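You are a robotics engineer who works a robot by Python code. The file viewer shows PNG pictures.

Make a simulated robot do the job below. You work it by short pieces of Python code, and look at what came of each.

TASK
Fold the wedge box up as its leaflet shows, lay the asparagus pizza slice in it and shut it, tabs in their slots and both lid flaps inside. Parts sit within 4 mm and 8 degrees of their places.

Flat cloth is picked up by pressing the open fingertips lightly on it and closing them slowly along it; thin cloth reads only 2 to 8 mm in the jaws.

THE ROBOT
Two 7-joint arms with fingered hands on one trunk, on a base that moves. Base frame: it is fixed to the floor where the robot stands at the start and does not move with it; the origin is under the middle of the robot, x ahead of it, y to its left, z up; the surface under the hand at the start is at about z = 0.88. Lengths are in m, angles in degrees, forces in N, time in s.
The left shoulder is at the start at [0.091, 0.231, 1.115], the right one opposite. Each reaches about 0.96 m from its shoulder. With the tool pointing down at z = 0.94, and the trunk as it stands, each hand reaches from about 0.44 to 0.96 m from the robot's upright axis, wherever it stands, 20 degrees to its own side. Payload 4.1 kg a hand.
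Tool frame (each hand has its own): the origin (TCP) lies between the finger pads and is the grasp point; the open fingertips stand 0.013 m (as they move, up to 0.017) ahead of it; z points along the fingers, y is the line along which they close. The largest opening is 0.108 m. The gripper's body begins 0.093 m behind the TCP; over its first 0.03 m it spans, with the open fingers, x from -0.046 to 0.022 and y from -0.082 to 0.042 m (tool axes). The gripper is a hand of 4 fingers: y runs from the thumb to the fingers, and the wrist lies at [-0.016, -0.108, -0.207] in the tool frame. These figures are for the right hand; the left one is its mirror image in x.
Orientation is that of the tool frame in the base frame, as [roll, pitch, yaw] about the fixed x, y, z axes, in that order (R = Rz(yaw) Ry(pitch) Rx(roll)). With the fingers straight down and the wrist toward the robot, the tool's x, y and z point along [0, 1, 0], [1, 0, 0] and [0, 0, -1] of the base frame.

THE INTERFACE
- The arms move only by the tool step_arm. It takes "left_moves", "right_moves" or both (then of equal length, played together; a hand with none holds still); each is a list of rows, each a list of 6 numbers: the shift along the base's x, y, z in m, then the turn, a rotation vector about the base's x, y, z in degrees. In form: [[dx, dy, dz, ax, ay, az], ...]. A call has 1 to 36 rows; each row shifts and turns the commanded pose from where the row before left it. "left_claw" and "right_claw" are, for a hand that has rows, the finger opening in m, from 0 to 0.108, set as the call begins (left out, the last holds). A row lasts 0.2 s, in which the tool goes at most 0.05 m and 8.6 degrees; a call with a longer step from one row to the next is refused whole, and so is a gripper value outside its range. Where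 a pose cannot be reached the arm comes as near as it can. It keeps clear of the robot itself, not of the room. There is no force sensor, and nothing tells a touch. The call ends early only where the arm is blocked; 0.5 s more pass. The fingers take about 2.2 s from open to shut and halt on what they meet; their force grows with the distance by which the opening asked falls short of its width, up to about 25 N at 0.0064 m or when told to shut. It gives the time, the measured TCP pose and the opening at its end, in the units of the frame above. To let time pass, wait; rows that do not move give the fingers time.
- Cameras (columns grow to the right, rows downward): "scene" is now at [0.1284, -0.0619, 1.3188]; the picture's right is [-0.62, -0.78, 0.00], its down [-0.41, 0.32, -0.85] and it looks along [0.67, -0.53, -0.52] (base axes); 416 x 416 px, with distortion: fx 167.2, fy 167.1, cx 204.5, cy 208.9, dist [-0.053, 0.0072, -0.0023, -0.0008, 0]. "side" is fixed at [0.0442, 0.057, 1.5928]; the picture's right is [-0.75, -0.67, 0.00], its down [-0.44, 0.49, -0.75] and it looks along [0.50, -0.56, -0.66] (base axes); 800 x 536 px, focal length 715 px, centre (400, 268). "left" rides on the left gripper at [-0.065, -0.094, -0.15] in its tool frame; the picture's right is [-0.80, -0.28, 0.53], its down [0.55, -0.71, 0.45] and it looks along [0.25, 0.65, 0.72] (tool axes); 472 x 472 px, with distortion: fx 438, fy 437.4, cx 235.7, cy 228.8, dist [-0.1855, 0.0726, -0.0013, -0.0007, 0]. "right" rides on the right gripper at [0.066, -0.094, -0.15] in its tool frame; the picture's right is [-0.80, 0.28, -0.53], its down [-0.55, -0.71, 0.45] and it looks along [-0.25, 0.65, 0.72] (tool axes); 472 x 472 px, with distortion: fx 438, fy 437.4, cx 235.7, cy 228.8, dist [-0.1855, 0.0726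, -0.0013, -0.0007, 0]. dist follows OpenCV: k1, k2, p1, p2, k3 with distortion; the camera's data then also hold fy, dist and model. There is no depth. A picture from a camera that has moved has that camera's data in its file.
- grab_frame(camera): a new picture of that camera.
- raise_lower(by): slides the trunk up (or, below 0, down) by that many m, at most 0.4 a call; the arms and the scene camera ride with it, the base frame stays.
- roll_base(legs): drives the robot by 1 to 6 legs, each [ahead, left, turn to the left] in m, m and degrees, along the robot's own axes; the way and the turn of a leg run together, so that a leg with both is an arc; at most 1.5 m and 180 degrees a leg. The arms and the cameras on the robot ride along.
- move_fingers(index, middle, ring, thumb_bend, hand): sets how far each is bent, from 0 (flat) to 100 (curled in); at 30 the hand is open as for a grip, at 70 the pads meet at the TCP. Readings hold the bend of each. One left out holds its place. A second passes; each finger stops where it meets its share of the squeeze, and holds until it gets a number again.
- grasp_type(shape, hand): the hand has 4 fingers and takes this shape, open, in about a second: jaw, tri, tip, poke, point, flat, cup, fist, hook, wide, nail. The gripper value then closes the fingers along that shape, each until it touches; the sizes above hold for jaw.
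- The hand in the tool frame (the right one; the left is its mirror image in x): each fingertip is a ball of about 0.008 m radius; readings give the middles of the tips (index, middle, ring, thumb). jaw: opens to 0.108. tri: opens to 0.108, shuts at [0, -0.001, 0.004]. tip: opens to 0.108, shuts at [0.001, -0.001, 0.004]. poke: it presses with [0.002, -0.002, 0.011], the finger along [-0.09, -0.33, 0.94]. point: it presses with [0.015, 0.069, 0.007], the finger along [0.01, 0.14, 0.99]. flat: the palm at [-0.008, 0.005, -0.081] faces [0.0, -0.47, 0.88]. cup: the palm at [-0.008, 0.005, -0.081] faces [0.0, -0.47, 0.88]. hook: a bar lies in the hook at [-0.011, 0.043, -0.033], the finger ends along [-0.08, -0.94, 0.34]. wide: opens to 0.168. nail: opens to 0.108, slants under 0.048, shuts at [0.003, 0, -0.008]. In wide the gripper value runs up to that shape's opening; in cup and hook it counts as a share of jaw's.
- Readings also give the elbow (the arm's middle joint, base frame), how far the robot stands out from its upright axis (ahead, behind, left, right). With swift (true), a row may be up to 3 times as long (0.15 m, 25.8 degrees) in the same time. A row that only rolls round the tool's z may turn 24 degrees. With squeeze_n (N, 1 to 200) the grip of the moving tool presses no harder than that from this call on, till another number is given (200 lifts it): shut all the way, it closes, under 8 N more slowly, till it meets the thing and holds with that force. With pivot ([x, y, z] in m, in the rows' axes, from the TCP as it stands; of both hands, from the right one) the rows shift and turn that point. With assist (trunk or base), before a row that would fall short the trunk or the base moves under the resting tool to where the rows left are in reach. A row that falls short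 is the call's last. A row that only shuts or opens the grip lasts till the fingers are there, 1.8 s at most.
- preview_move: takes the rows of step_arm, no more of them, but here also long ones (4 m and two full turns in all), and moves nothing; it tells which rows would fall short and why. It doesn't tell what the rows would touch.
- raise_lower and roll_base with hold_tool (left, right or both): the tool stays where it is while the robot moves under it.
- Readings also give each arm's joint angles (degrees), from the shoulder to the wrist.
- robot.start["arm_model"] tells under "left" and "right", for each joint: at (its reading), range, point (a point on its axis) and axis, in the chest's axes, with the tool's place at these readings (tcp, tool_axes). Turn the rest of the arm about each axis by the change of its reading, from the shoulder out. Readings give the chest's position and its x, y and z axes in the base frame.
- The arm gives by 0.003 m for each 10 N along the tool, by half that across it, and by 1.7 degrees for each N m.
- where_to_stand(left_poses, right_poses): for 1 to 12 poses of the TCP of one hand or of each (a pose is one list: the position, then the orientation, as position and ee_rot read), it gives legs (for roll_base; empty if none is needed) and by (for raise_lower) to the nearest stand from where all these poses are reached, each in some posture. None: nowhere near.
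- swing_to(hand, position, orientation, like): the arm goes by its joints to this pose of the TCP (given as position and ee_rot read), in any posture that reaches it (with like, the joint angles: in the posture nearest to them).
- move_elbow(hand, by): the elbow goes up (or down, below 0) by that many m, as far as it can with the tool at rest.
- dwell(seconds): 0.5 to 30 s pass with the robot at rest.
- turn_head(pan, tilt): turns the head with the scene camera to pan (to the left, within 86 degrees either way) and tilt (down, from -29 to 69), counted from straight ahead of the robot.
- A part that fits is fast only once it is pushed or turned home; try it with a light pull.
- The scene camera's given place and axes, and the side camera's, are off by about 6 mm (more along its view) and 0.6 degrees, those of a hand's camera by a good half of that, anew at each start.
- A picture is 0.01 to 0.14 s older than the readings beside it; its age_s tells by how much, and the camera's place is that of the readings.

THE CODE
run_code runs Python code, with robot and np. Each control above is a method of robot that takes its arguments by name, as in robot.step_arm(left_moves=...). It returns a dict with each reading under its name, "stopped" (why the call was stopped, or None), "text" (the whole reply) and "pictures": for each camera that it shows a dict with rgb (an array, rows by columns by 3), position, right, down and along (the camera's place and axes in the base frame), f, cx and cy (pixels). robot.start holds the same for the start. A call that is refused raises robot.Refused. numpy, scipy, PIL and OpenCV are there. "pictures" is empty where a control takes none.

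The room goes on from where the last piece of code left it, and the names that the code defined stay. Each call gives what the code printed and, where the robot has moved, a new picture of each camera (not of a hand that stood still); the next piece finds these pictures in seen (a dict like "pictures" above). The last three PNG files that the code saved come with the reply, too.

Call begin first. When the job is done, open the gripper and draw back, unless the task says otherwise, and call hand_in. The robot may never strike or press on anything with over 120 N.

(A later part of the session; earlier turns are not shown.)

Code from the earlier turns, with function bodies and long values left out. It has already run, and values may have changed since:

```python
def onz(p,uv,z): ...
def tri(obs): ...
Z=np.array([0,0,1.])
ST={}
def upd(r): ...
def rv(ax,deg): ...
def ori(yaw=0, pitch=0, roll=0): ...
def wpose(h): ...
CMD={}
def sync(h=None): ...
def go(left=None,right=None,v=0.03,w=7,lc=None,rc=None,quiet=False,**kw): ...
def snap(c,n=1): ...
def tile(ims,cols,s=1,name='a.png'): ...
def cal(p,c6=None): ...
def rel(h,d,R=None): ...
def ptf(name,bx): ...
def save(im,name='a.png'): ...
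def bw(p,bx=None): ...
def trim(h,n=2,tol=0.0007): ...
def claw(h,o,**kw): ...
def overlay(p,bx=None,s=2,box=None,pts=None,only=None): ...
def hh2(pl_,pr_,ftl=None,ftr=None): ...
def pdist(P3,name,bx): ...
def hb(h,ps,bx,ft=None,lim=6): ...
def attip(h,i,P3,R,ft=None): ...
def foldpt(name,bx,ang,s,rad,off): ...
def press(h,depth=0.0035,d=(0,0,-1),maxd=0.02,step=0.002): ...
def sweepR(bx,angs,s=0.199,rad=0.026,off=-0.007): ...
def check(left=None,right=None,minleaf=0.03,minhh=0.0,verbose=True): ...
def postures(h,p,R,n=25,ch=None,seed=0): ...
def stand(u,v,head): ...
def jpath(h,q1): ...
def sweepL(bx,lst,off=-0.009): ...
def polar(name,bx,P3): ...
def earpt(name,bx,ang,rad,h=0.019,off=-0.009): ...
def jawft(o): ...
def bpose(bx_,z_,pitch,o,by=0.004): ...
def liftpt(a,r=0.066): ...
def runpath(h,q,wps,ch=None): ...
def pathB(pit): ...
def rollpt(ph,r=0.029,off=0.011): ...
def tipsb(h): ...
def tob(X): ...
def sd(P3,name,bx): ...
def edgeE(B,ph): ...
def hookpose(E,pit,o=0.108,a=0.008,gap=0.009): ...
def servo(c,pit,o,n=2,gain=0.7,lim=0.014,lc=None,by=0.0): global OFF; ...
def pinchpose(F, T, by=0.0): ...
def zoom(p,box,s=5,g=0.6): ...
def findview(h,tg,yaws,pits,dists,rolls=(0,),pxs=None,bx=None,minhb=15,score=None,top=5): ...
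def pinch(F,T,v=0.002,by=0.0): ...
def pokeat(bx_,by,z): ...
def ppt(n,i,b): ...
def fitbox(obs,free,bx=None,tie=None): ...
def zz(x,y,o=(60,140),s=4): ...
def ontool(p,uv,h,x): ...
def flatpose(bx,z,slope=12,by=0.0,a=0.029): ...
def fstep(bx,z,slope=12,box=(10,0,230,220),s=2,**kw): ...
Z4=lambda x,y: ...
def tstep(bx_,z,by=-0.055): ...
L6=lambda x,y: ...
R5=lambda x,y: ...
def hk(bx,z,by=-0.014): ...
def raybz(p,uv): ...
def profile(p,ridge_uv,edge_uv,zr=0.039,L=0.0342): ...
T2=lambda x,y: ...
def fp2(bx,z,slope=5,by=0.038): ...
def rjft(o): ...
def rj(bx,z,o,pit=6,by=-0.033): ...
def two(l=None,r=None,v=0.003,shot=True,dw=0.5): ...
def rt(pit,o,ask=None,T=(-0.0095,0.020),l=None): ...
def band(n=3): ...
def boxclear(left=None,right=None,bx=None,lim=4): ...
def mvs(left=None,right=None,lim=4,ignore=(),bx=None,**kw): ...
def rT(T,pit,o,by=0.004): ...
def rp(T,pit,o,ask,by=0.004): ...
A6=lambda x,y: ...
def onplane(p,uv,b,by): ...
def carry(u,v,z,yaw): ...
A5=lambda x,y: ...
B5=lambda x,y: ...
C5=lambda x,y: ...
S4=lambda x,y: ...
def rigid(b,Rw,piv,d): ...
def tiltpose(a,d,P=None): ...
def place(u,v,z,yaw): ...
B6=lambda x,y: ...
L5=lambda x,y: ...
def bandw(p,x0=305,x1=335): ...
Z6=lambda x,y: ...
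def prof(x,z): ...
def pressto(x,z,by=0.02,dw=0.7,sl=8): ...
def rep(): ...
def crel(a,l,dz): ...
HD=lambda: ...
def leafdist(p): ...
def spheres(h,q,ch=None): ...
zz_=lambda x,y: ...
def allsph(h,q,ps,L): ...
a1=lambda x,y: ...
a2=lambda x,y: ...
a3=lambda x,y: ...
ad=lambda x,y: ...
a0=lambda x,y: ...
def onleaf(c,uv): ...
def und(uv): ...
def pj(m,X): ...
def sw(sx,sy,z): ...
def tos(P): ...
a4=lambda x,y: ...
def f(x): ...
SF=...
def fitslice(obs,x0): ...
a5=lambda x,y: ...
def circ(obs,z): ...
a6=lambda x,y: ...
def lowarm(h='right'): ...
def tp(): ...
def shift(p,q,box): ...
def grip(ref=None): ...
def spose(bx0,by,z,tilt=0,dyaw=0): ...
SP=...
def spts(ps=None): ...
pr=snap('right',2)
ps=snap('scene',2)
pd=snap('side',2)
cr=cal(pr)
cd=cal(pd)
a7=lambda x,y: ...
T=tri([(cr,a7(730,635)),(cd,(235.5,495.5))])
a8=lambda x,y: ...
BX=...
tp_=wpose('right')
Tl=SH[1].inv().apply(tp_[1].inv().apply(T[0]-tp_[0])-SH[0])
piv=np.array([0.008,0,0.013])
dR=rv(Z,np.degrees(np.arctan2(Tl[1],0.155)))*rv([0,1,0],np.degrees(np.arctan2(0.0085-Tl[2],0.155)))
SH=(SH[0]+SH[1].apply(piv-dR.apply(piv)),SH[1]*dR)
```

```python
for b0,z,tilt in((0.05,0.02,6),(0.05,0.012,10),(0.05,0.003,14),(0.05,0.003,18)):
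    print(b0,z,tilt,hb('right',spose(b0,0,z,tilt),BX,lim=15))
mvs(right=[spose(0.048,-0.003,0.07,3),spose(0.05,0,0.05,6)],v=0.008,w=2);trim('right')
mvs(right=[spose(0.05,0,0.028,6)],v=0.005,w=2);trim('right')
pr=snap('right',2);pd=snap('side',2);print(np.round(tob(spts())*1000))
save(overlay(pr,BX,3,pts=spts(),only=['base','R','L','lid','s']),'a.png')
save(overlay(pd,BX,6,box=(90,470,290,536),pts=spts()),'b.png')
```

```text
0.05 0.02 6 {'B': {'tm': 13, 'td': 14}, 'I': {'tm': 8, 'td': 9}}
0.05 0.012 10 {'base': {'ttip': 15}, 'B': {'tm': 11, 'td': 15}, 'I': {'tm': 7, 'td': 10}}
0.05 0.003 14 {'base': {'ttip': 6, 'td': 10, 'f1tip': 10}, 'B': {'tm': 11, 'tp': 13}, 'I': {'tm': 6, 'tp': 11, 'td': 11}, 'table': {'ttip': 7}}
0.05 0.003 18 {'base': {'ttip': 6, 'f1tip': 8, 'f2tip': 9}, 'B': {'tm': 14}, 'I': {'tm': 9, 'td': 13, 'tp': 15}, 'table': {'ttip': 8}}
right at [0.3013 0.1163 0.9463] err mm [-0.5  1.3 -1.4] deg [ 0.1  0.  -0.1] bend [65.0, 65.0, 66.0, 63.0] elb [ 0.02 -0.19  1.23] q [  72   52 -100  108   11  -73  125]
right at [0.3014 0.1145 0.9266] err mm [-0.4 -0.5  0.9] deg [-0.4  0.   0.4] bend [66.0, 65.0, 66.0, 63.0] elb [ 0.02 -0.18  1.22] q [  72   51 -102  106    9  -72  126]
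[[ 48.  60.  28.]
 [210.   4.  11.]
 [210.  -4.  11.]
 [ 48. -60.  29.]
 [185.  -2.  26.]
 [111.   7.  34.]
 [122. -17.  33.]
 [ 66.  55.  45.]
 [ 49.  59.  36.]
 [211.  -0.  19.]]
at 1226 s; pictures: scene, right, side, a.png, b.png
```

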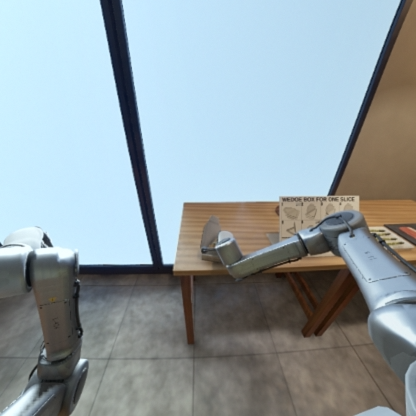

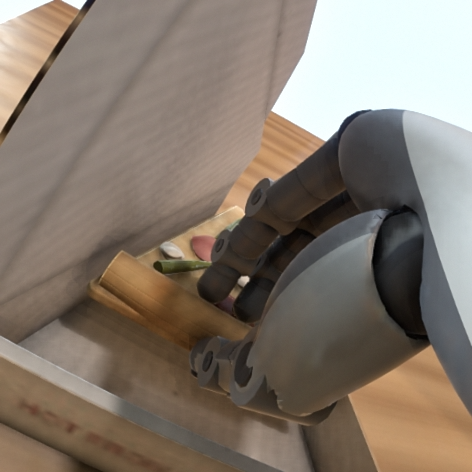

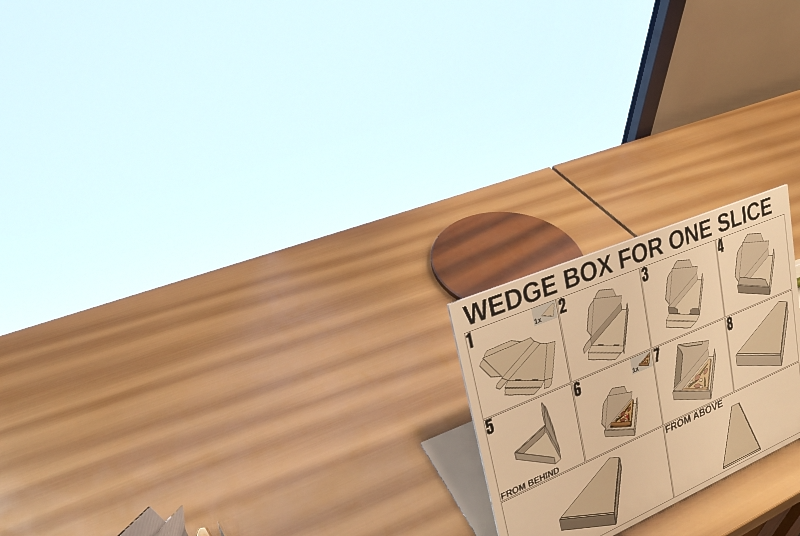

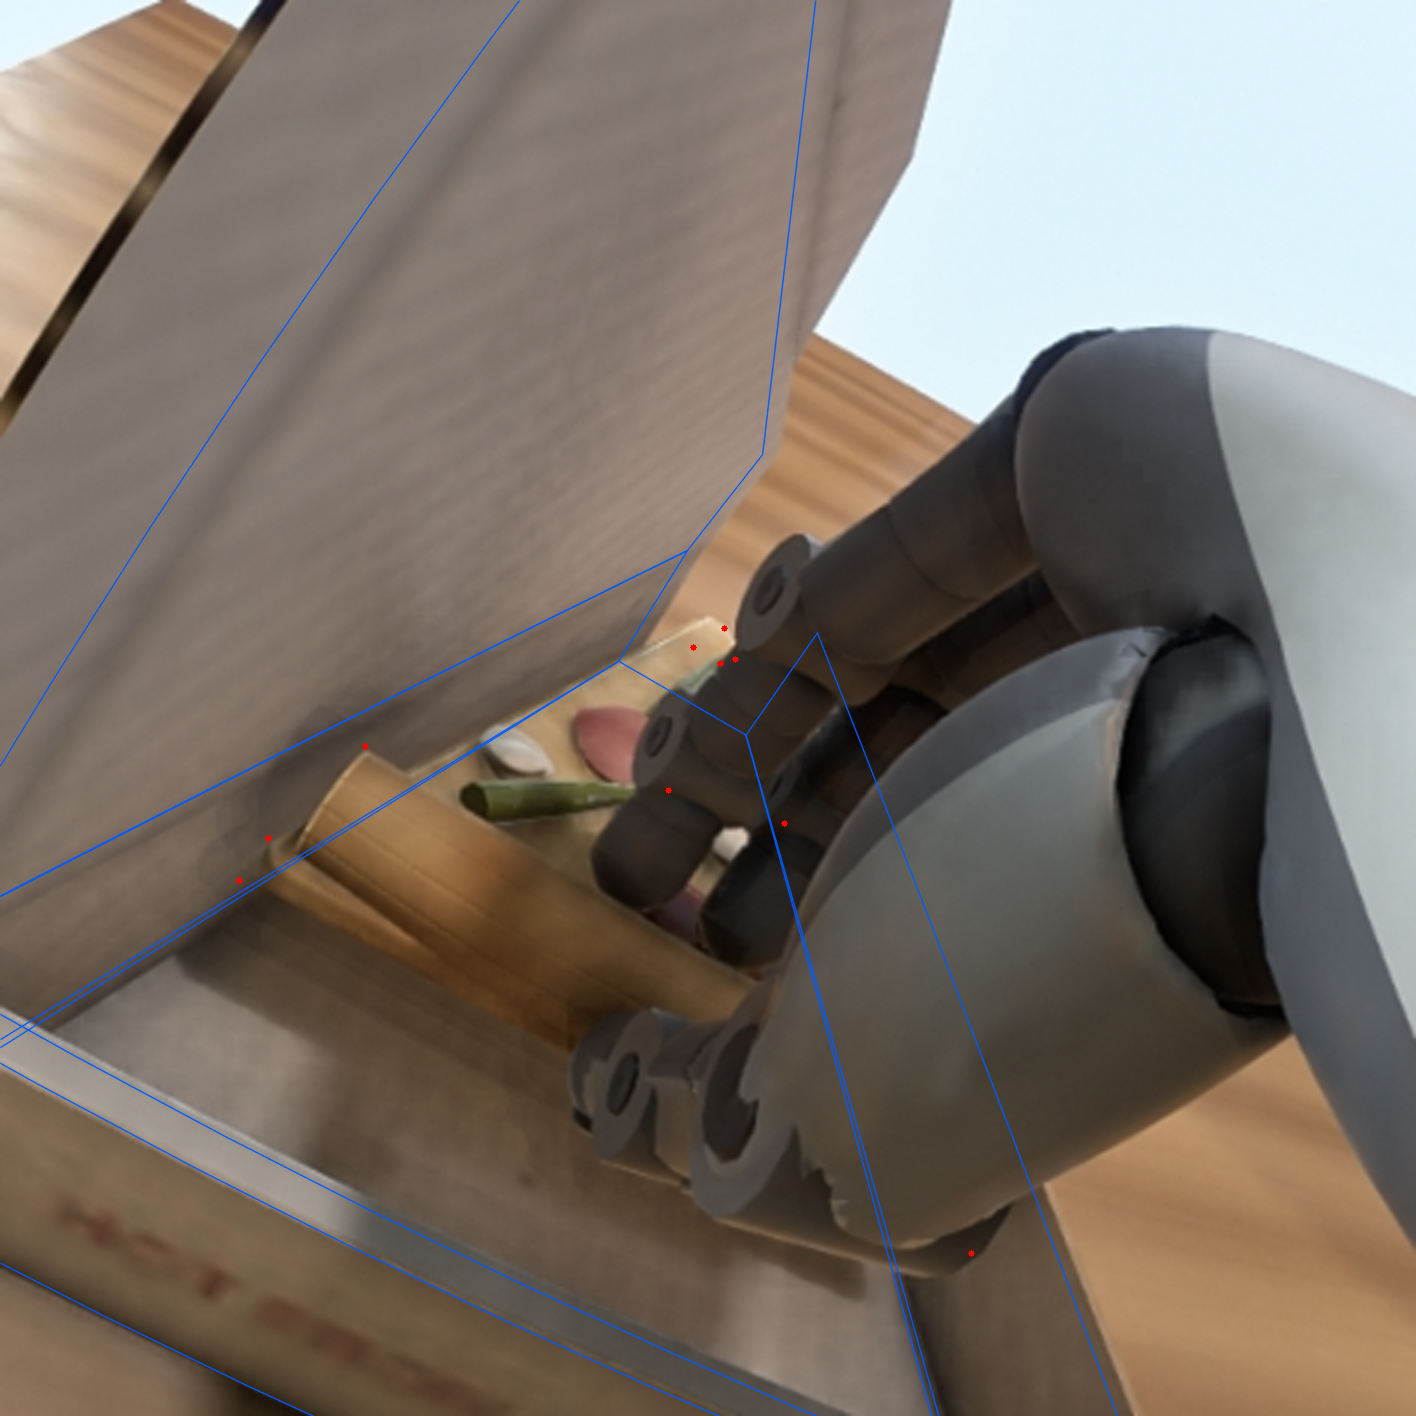

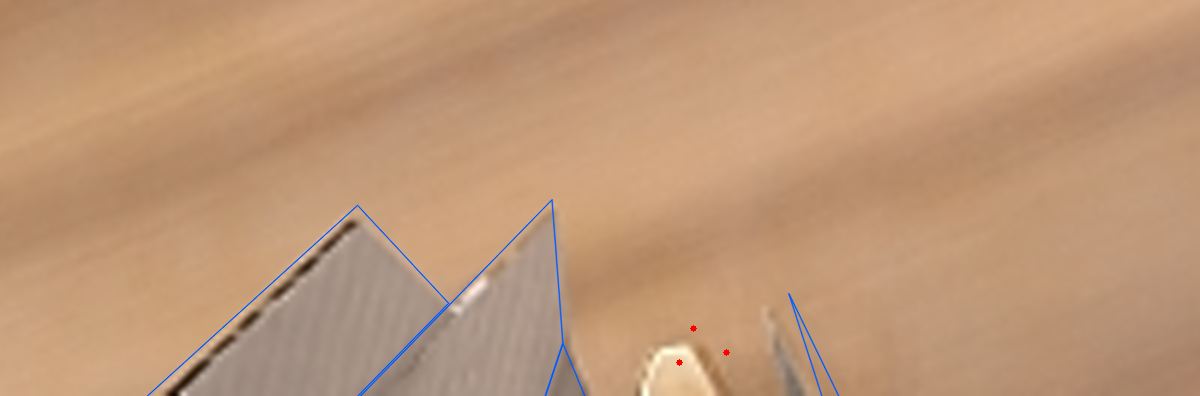

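```python
off=CMD['right'][0]-spose(0.05,0,0.028,6)[0];print(off)
def so_(*a): P,R=spose(*a);return P+off,R
mvs(right=[so_(0.048,-0.0015,0.018,6),so_(0.048,-0.0015,0.011,9),so_(0.048,-0.0015,0.004,12)],v=0.003,w=1.2,lim=2)
print(ST['right_opening'],np.round(tipsb('right'),4))
pa=snap('right',2)
upd(robot.step_arm(right_moves=[[0]*6]*3,right_claw=0.027));print(ST['right_opening'],np.round(tipsb('right'),4))
pr=snap('right',2)
tile([overlay(pa,None,1.5),overlay(pr,None,1.5)],2,1,'a.png')
```

```text
[0. 0. 0.]
right at [0.3002 0.1163 0.9022] err mm [-1.1  2.7  1.5] deg [-0.2 -0.1 -0.1] bend [68.0, 66.0, 67.0, 63.0] elb [ 0.02 -0.18  1.21] q [  70   50 -101  103   14  -68  124]
0.0144 [[ 0.068   0.0147  0.0248]
 [ 0.0695 -0.004   0.0225]
 [ 0.0692 -0.0224  0.0238]
 [ 0.0403  0.0043  0.0155]]
0.0266 [[ 0.0772  0.0121  0.0256]
 [ 0.0778 -0.0057  0.0231]
 [ 0.0788 -0.0242  0.0258]
 [ 0.0361  0.0014  0.0135]]
at 1230 s; pictures: scene, right, side, a.png
```

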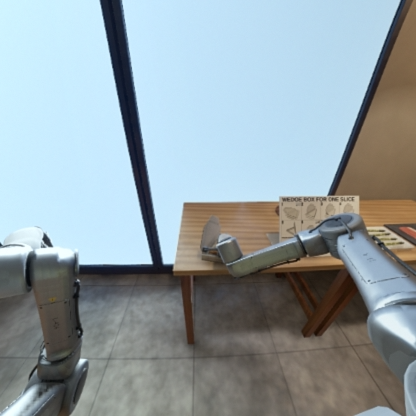

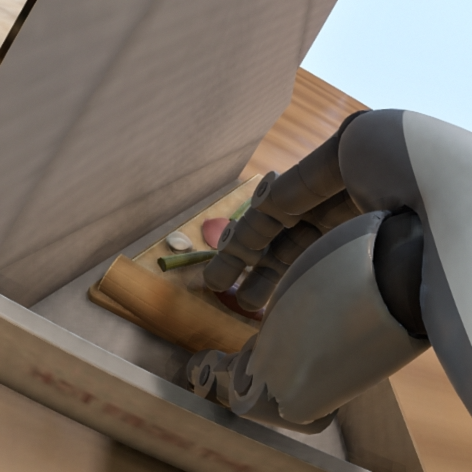

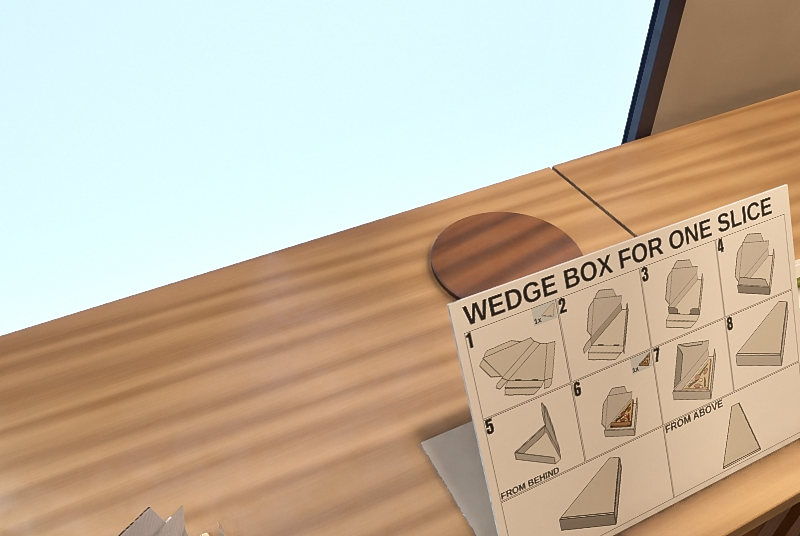

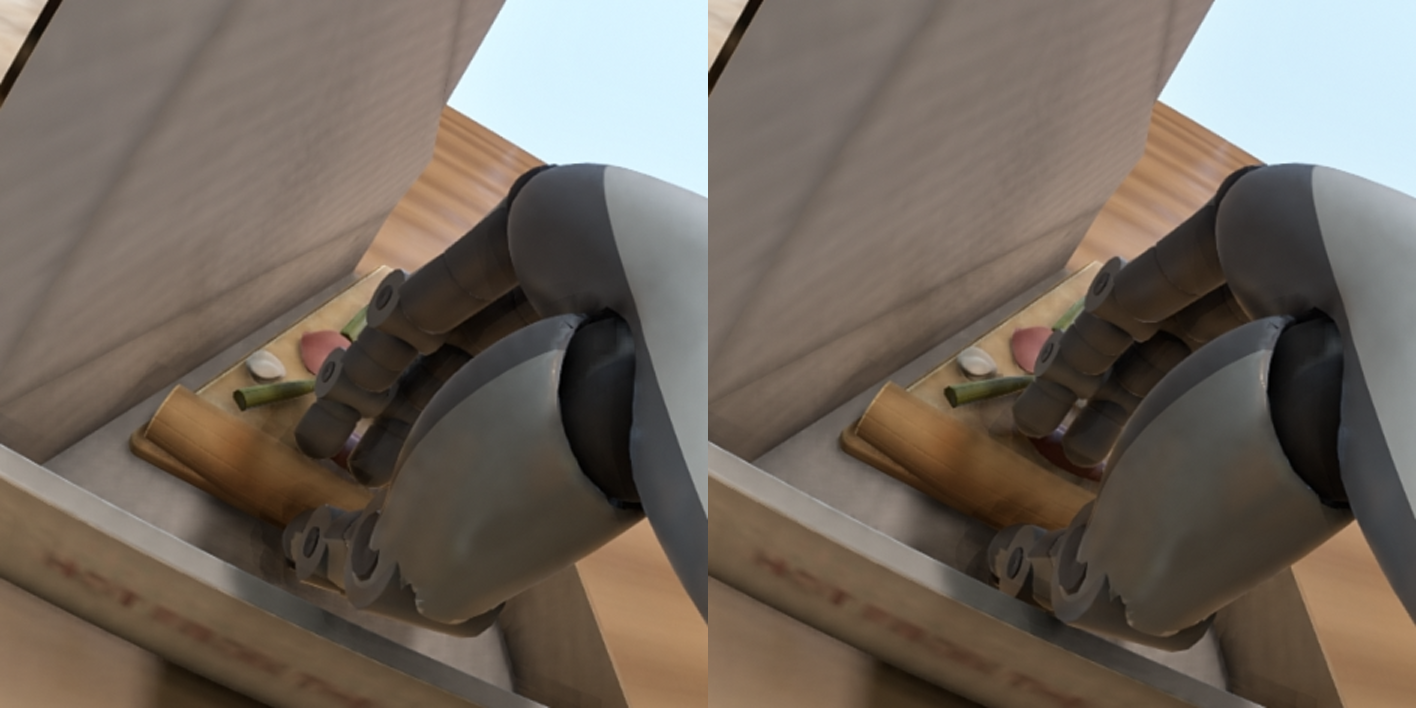

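```python
BY=BX['yaw']
mvs(right=[rel('right',rv(Z,BY).apply([-0.002,0,0.02])),rel('right',rv(Z,BY).apply([-0.004,-0.005,0.045]))],v=0.006,lim=0)
claw('right',0.085)
mvs(right=(bw(np.array([0.045,-0.075,0.085]),BX),ori(BY+8,-4,4)),v=0.015,w=4,minleaf=0.04)
pr=snap('right',3)
save(overlay(pr,BX,3,only=['base','R','L','lid','s']),'a.png')
```

```text
right at [0.2955 0.1104 0.9462] err mm [-0.8  0.8  0.5] deg [-0.   0.  -0.2] bend [60.0, 60.0, 60.0, 60.0] elb [ 0.02 -0.19  1.24] q [  74   54 -100  109   18  -70  122]
right at [0.2705 0.0443 0.9634] err mm [-1.   2.3 -1.1] deg [-0.2  0.2  0.2] bend [38.0, 39.0, 39.0, 36.0] elb [-0.01 -0.23  1.31] q [  83   65 -103  111   47  -53   99]
at 1236 s; pictures: scene, right, side, a.png
```

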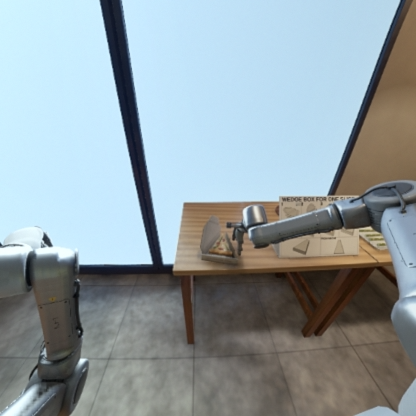

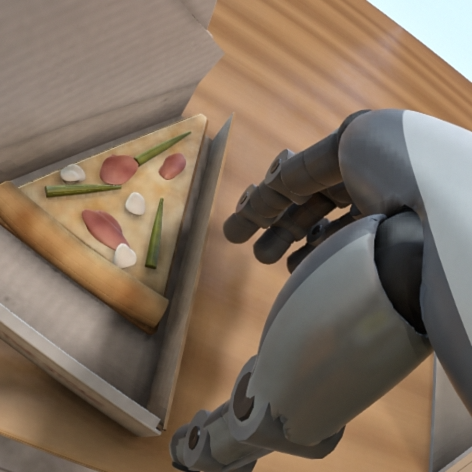

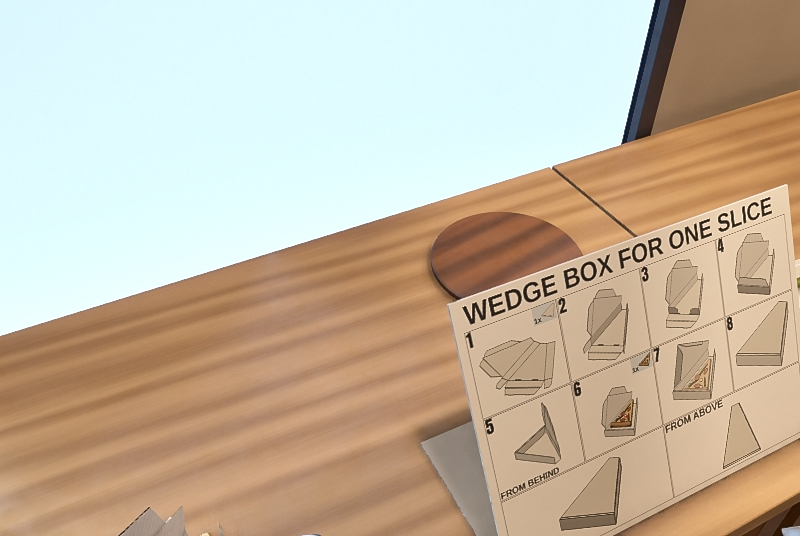

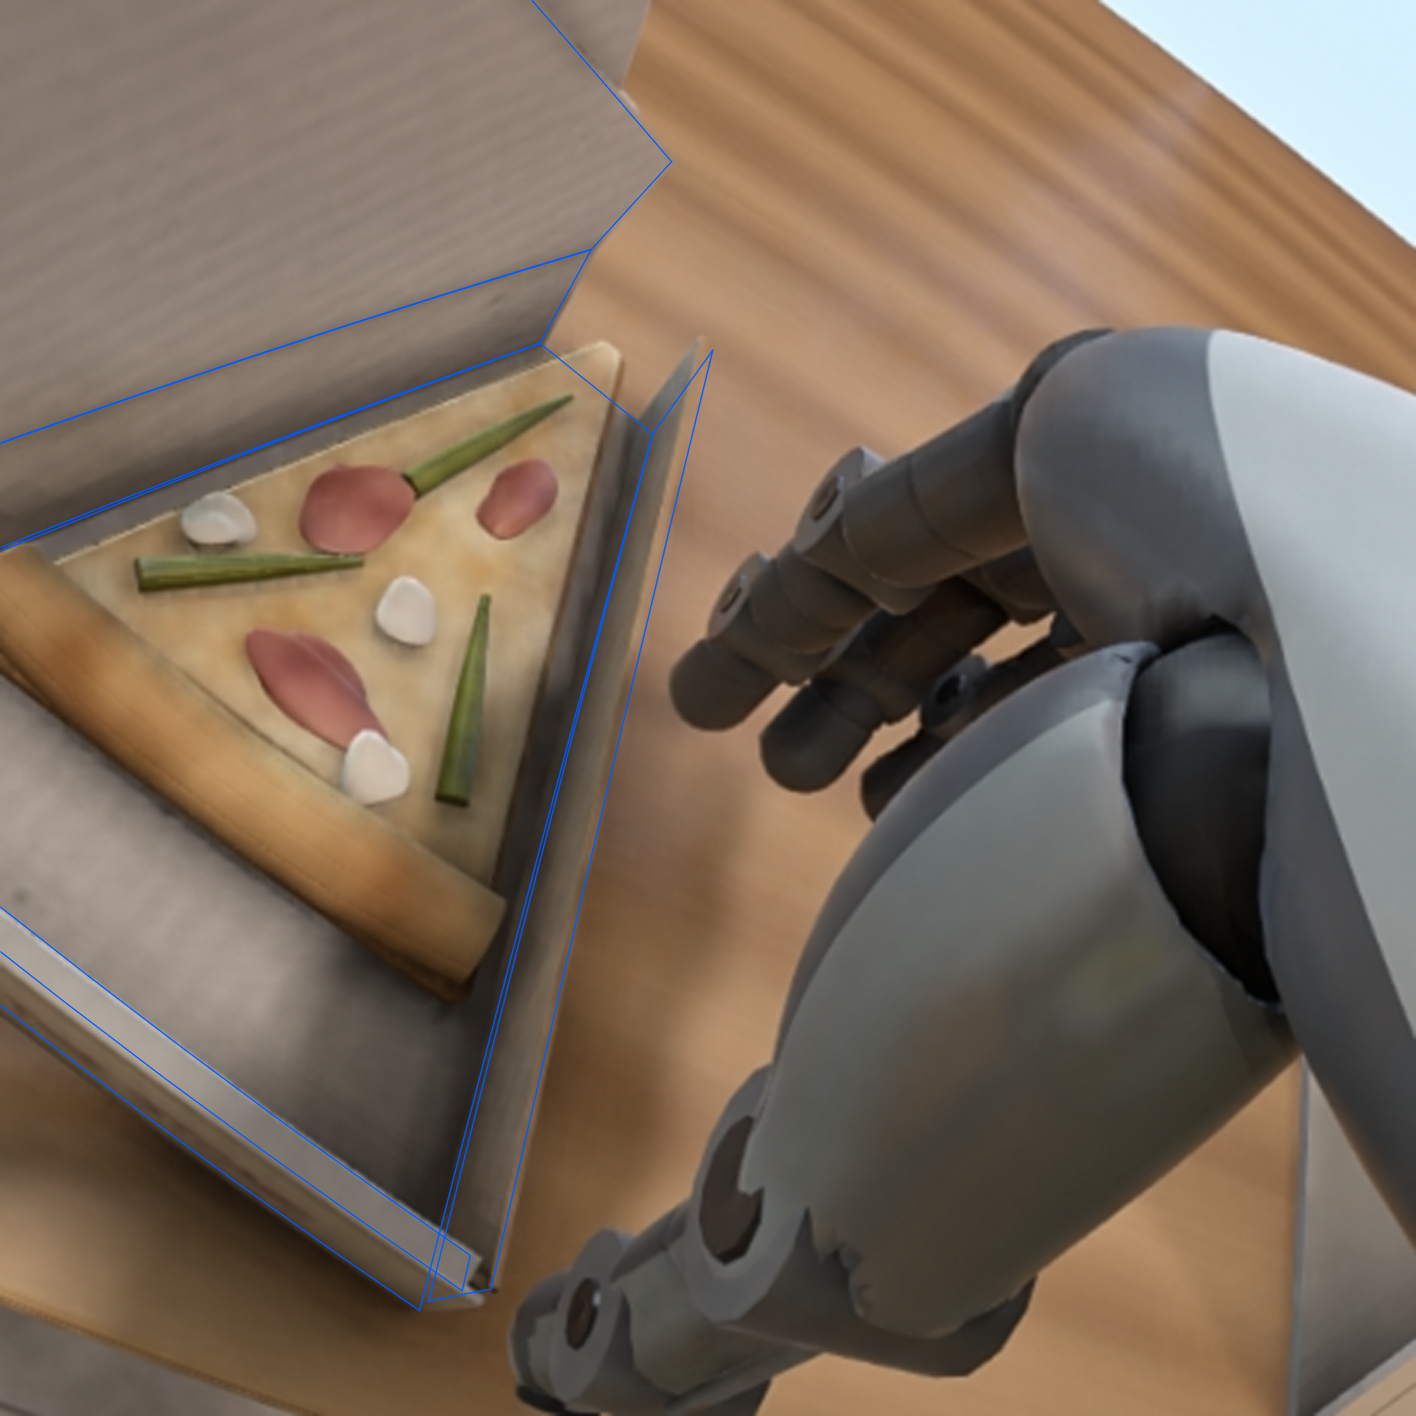

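```python
SF[:,2]-=0.891-0.8803
cr=cal(pr)
x=fitslice([(cr,0,a7(572,398)),(cr,1,a7(362,562)),(cr,2,a7(485,597))],[0.29,0.11,-13]);SO=np.r_[x[:2],0];SY=x[2];print(tob(np.r_[x[:2],0.88]),SY-BY)
s0=tob(np.r_[x[:2],0.88])[0]
RG=ori(BY,-1,6)
ft=np.array(ST['right_fingertips']);print(ft)
P0=attip('right',1,bw(np.array([s0+0.034,-0.003,0.0225]),BX),RG)
print(np.round(tob(P0[0]+RG.apply(ft)),4),hb('right',P0,BX,lim=12))
mvs(right=[(P0[0]+[0,0,0.05],RG),(P0[0]+[0,0,0.008],RG)],v=0.01,w=3);trim('right')
go(right=rel('right',P0[0]-wpose('right')[0]),v=0.003);print(np.round(tipsb('right'),4))
```

```text
[  0.29     0.1145 -11.8449] [ 0.4 -0.6  0.   0.1 -0.3  0.4]
[ 0.0465 -0.0002  0.0005] 1.348271674070844
[[ 0.0089  0.0501  0.0052]
 [-0.0105  0.0498  0.0047]
 [-0.0272  0.05    0.0001]
 [-0.0062 -0.05    0.0028]]
[[ 0.0808  0.0163  0.024 ]
 [ 0.0805 -0.003   0.0225]
 [ 0.0807 -0.0201  0.0253]
 [-0.0193  0.0011  0.0266]] {'B': {'ttip': 11}}
right at [0.2754 0.128  0.9144] err mm [-0.9  3.  -2.2] deg [-0.2  0.5  0.1] bend [38.0, 39.0, 39.0, 36.0] elb [ 0.03 -0.17  1.26] q [  78   52 -102  105   40  -62  116]
right at [0.2754 0.1258 0.9076] err mm [-0.8  0.2 -0.9] deg [-0.1  0.1 -0.1] bend [38.0, 39.0, 39.0, 36.0] elb [ 0.03 -0.17  1.25] q [  77   52 -101  105   38  -62  116]
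[[ 0.0797  0.0167  0.0229]
 [ 0.0794 -0.0026  0.0214]
 [ 0.0796 -0.0197  0.0242]
 [-0.0204  0.0016  0.0256]]
at 1241 s; pictures: scene, right, side
```

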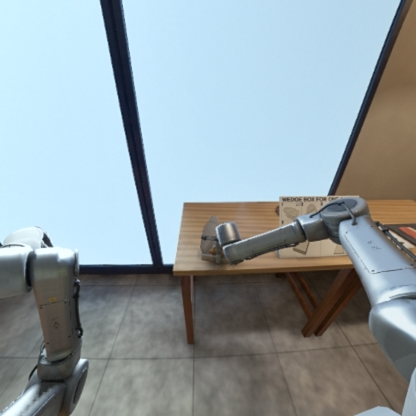

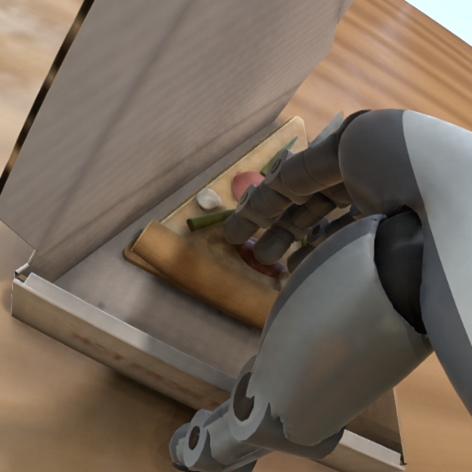

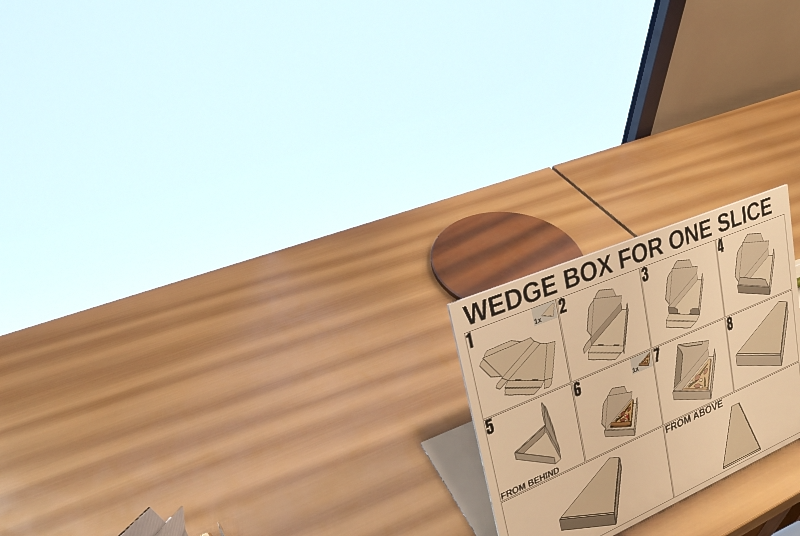

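```python
bxv=rv(Z,BY).apply([1,0,0])
go(right=rel('right',[0,0,0.0008]),v=0.003,quiet=True,squeeze_n=5)
for o,dx in((0.064,0.0),(0.056,-0.004),(0.048,-0.004),(0.040,-0.004)):
    go(right=rel('right',bxv*dx),v=0.002,quiet=True,rc=o);upd(robot.dwell(seconds=0.5));print(ST['right_opening'],np.round(tipsb('right')*1000,1).tolist())
pr=snap('right',3)
save(overlay(pr,BX,3,only=['base','R','L','lid','s']),'a.png')
```

```text
0.0635 [[68.6, 15.0, 25.0], [70.2, -3.7, 24.8], [69.7, -21.1, 26.5], [-9.1, 2.5, 28.0]]
0.0561 [[60.2, 17.4, 26.2], [61.1, -2.1, 23.8], [61.6, -18.8, 25.9], [-10.0, 5.5, 27.3]]
0.0487 [[54.1, 15.8, 27.5], [54.7, -3.3, 25.2], [54.4, -20.9, 27.1], [-9.6, 2.9, 28.9]]
0.0414 [[45.6, 15.0, 26.1], [46.0, -4.3, 24.7], [46.8, -22.1, 26.6], [-10.9, 3.8, 27.1]]
at 1248 s; pictures: scene, right, side, a.png
```

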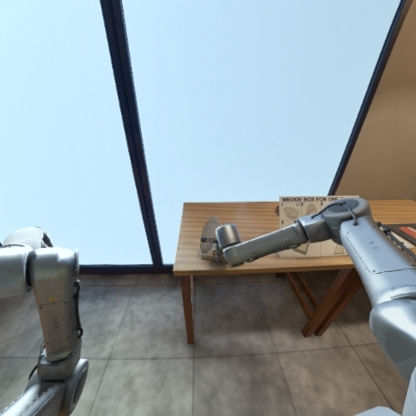

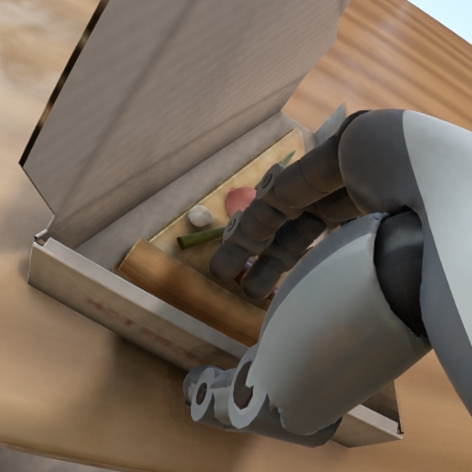

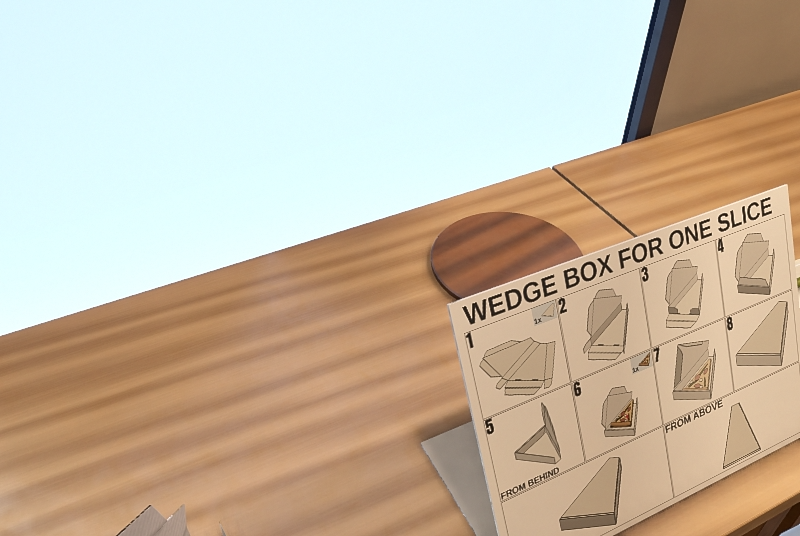

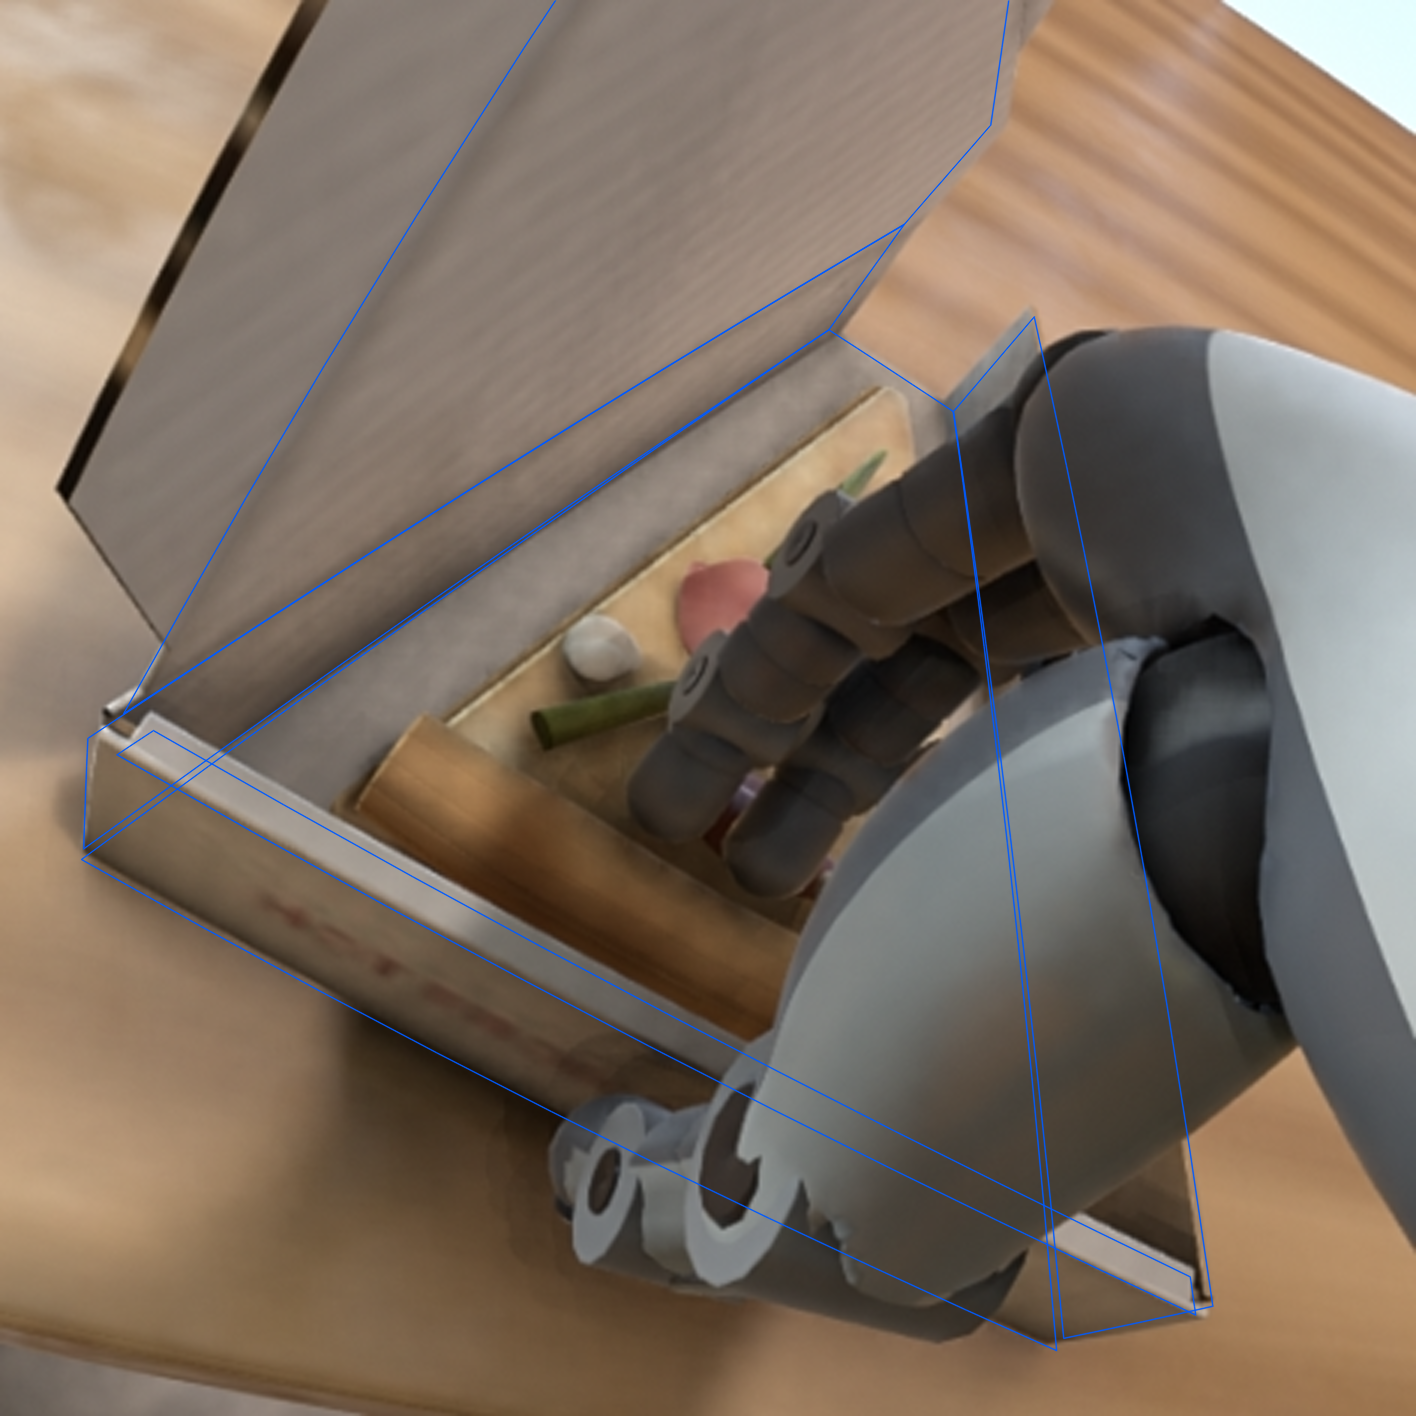

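```python
cr=cal(pr)
x=fitslice([(cr,0,a7(884,454)),(cr,4,a7(427,715))],[0.27,0.11,-13]);print(tob(np.r_[x[:2],0.88]),x[2]-BY)
s0=tob(np.r_[x[:2],0.88])[0]
if s0>0.0225:
    go(right=rel('right',bxv*-0.0018),v=0.002,quiet=True,rc=0.0362);upd(robot.dwell(seconds=0.8));print(ST['right_opening'],np.round(tipsb('right')*1000,1).tolist())
claw('right',0.05)
mvs(right=[rel('right',[0,0,0.035])],v=0.008,lim=0,squeeze_n=200)
claw('right',0.085)
mvs(right=(bw(np.array([0.03,-0.07,0.10]),BX),ori(BY+8,-12,4)),v=0.015,w=4,minleaf=0.04)
pr=snap('right',3)
save(overlay(pr,BX,3,only=['base','R','L','lid','s']),'a.png')
```

```text
[  0.2659   0.1198 -12.8027] [ 1.8 -1.6 -0.9  0.7]
[ 0.0218 -0.0005  0.0005] 0.3905166058522944
right at [0.2641 0.1274 0.9435] err mm [-0.5 -0.9 -0.8] deg [ 0.   0.1 -0.1] bend [52.0, 52.0, 52.0, 50.0] elb [ 0.03 -0.18  1.28] q [  80   54 -100  110   41  -66  116]
right at [0.2571 0.0507 0.9806] err mm [-0.9  0.4  1.1] deg [ 0.4  0.2 -0.2] bend [39.0, 39.0, 39.0, 39.0] elb [-0.01 -0.23  1.33] q [  85   65 -100  110   62  -55   90]
at 1254 s; pictures: scene, right, side, a.png
```

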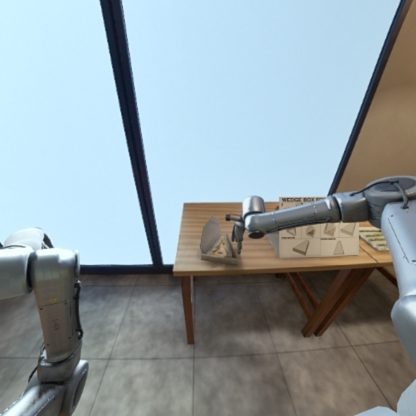

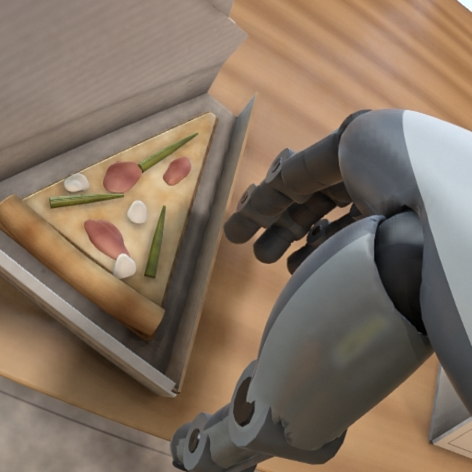

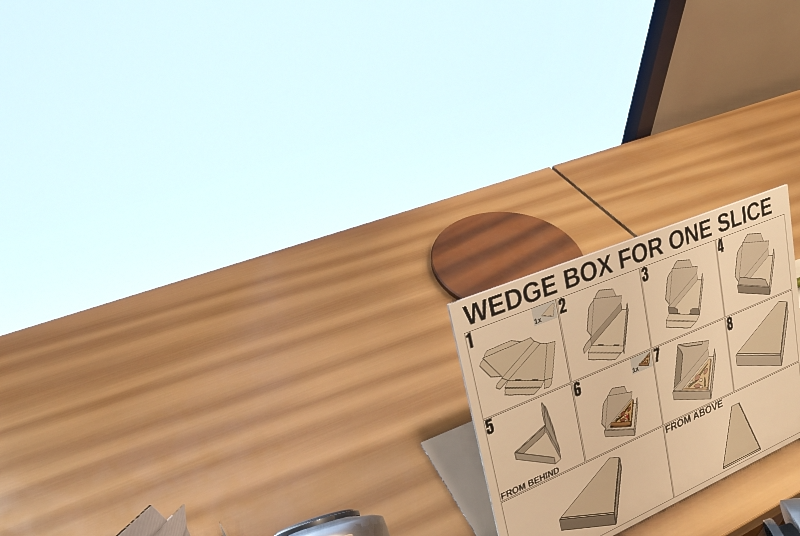

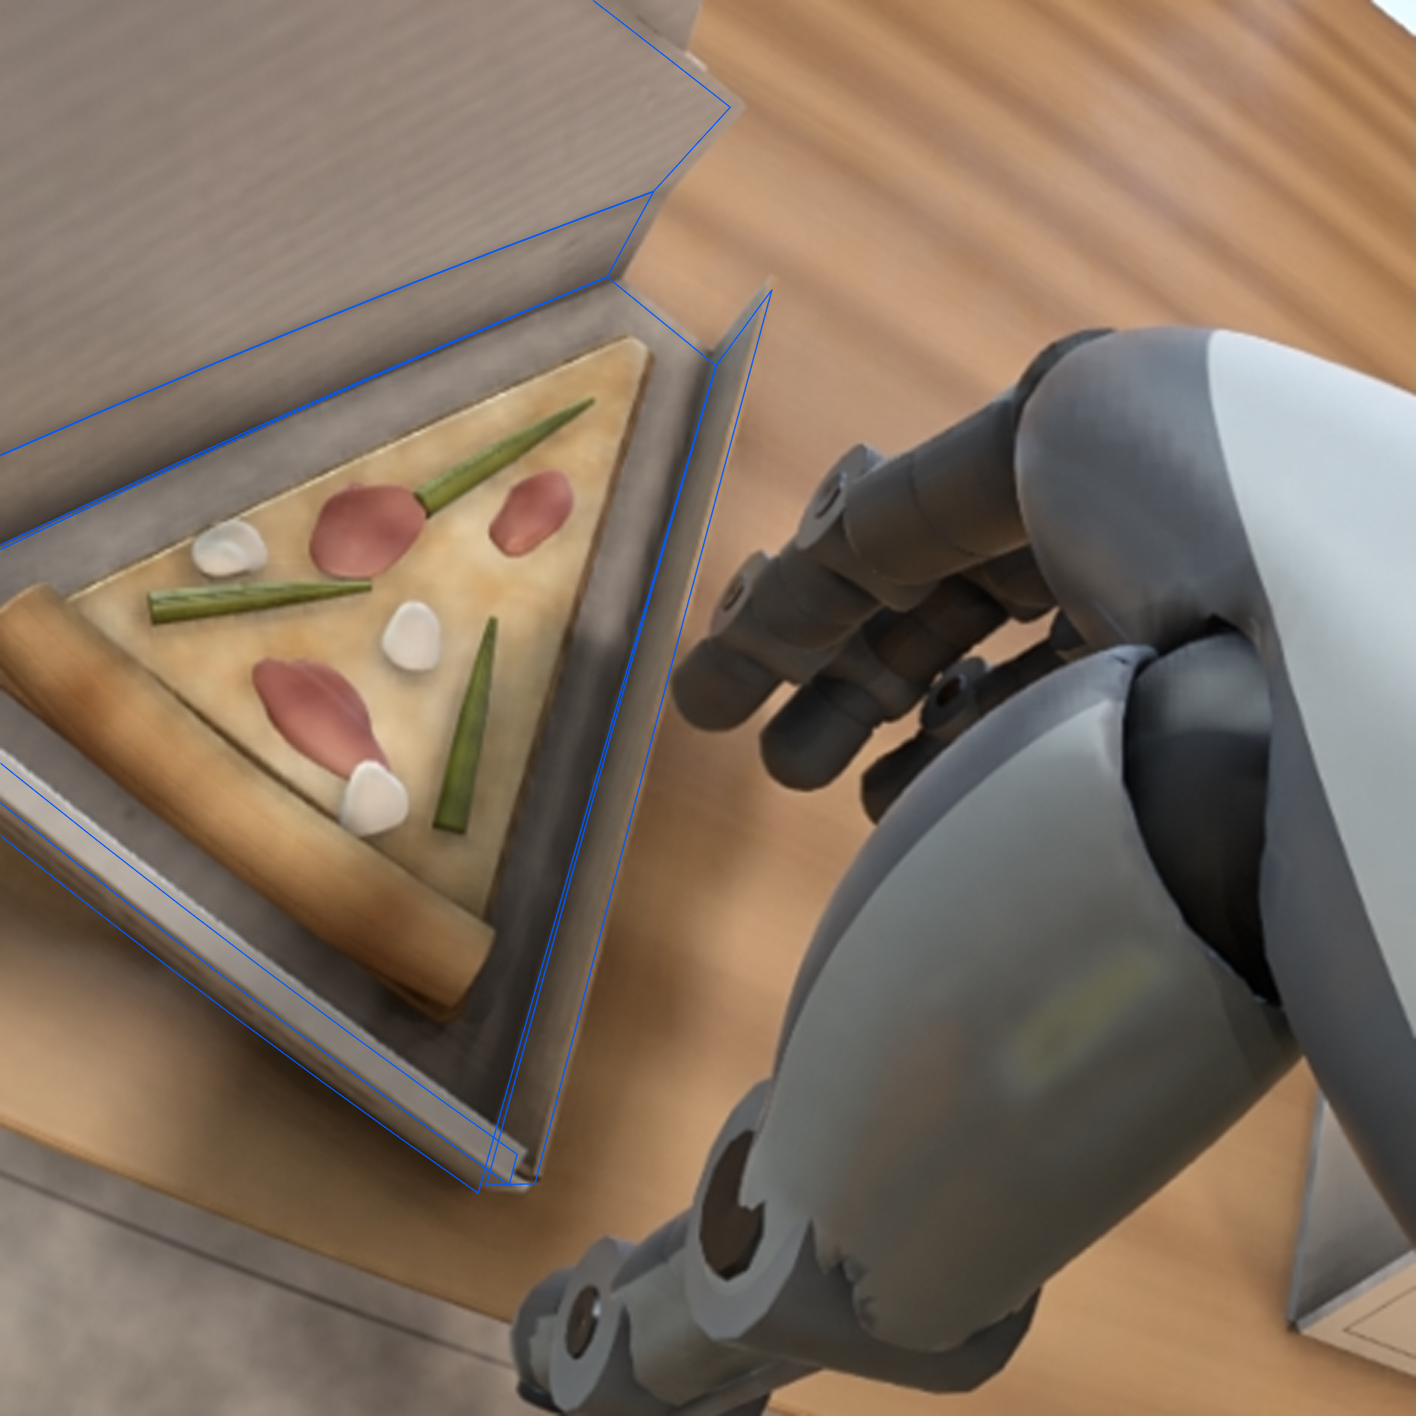

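```python
cr=cal(pr)
x=fitslice([(cr,0,a7(594,401)),(cr,1,a7(371,586)),(cr,2,a7(493,618)),(cr,4,a7(44,584))],[0.27,0.11,-13]);print(tob(np.r_[x[:2],0.88]),x[2]-BY)
for n,uv,z in(('L0',(621,280),0.8803),('R0',(711,356),0.8803),('R1',(772,277),0.9145),('L1',(663,192),0.9147),('slice tip',(641,342),0.8803+0.0085),('strip in a',(0,748),0.9165),('strip in b',(526,1150),0.9165),('strip out a',(0,787),0.9165),('strip out b',(520,1186),0.9165)):
    print(n,np.round(tob(onz(cr,a7(*uv),z)[0])*1000,1))
```

```text
[  0.267    0.1191 -13.0059] [ 0.8 -0.5  0.8 -0.3  0.2  0.1 -1.4  0.3]
[ 0.023  -0.0009  0.0005] 0.18733942996890285
L0 [204.9  15.2   0.8]
R0 [204.2 -16.1   0.8]
R1 [206.8 -16.3  35. ]
L1 [205.4  17.4  35.2]
slice tip [185.5  -0.8   9.3]
strip in a [ 7.  32.3 37. ]
strip in b [  6.6 -81.6  37. ]
strip out a [ 1.9 27.7 37. ]
strip out b [  0.8 -84.2  37. ]
at 1254 s; pictures: none, as the robot has not moved
```

```python
claw('right',0.055)
RG=ori(BY,-1,6)
P0=(bw(np.array([0.0175,0.005,0.0295]),BX),RG)
print(np.round(tob(P0[0]+RG.apply(ST['right_fingertips']))*1000,1).tolist())
mvs(right=[(P0[0]+[0,0,0.045],RG),(P0[0]+[0,0,0.008],RG)],v=0.01,w=3,lim=2);trim('right')
go(right=rel('right',P0[0]-wpose('right')[0]),v=0.003,squeeze_n=5);print(np.round(tipsb('right')*1000,1).tolist())
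for o,dx in((0.045,0.0),(0.036,-0.0005)):
    go(right=rel('right',bxv*dx),v=0.002,quiet=True,rc=o);upd(robot.dwell(seconds=0.8));print(ST['right_opening'],np.round(tipsb('right')*1000,1).tolist())
claw('right',0.048)
mvs(right=[rel('right',[0,0,0.035])],v=0.008,lim=0,squeeze_n=200)
claw('right',0.085)
mvs(right=(bw(np.array([0.03,-0.06,0.10]),BX),ori(BY+8,-12,4)),v=0.015,w=4,minleaf=0.04)
pr=snap('right',3)
save(zoom(pr,(0,0,300,420),3),'a.png')
```

```text
[[52.0, 13.9, 25.4], [52.0, -5.3, 23.3], [53.5, -21.3, 26.5], [-18.6, 2.0, 27.4]]
right at [0.2629 0.1259 0.9178] err mm [-0.1 -0.3  0.8] deg [-0.1  0.5 -0.1] bend [50.0, 50.0, 50.0, 50.0] elb [ 0.02 -0.17  1.26] q [  79   53 -102  108   39  -64  117]
right at [0.2638 0.1248 0.9088] err mm [-0.2  0.  -0.9] deg [0.  0.1 0. ] bend [50.0, 50.0, 50.0, 50.0] elb [ 0.03 -0.17  1.26] q [  78   52 -102  108   37  -64  118]
[[53.1, 12.8, 25.2], [53.1, -6.4, 23.0], [54.5, -22.4, 26.3], [-17.5, 0.8, 27.3]]
0.0461 [[47.9, 14.2, 26.0], [48.1, -5.1, 24.0], [49.2, -23.2, 26.4], [-11.2, 1.5, 27.0]]
0.0347 [[41.7, 13.8, 24.1], [43.2, -4.3, 21.7], [43.5, -22.9, 25.5], [-9.1, 2.9, 25.3]]
right at [0.2608 0.1258 0.9436] err mm [-2.7  0.9 -1.1] deg [-0.1  0.  -0. ] bend [52.0, 52.0, 52.0, 53.0] elb [ 0.02 -0.18  1.28] q [  80   55 -100  111   41  -65  116]
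right at [0.2598 0.0587 0.9793] err mm [-0.5 -1.3 -0.2] deg [0.  0.2 0. ] bend [38.0, 39.0, 38.0, 39.0] elb [-0.01 -0.22  1.33] q [  86   64 -100  109   63  -56   90]
at 1271 s; pictures: scene, right, side, a.png
```

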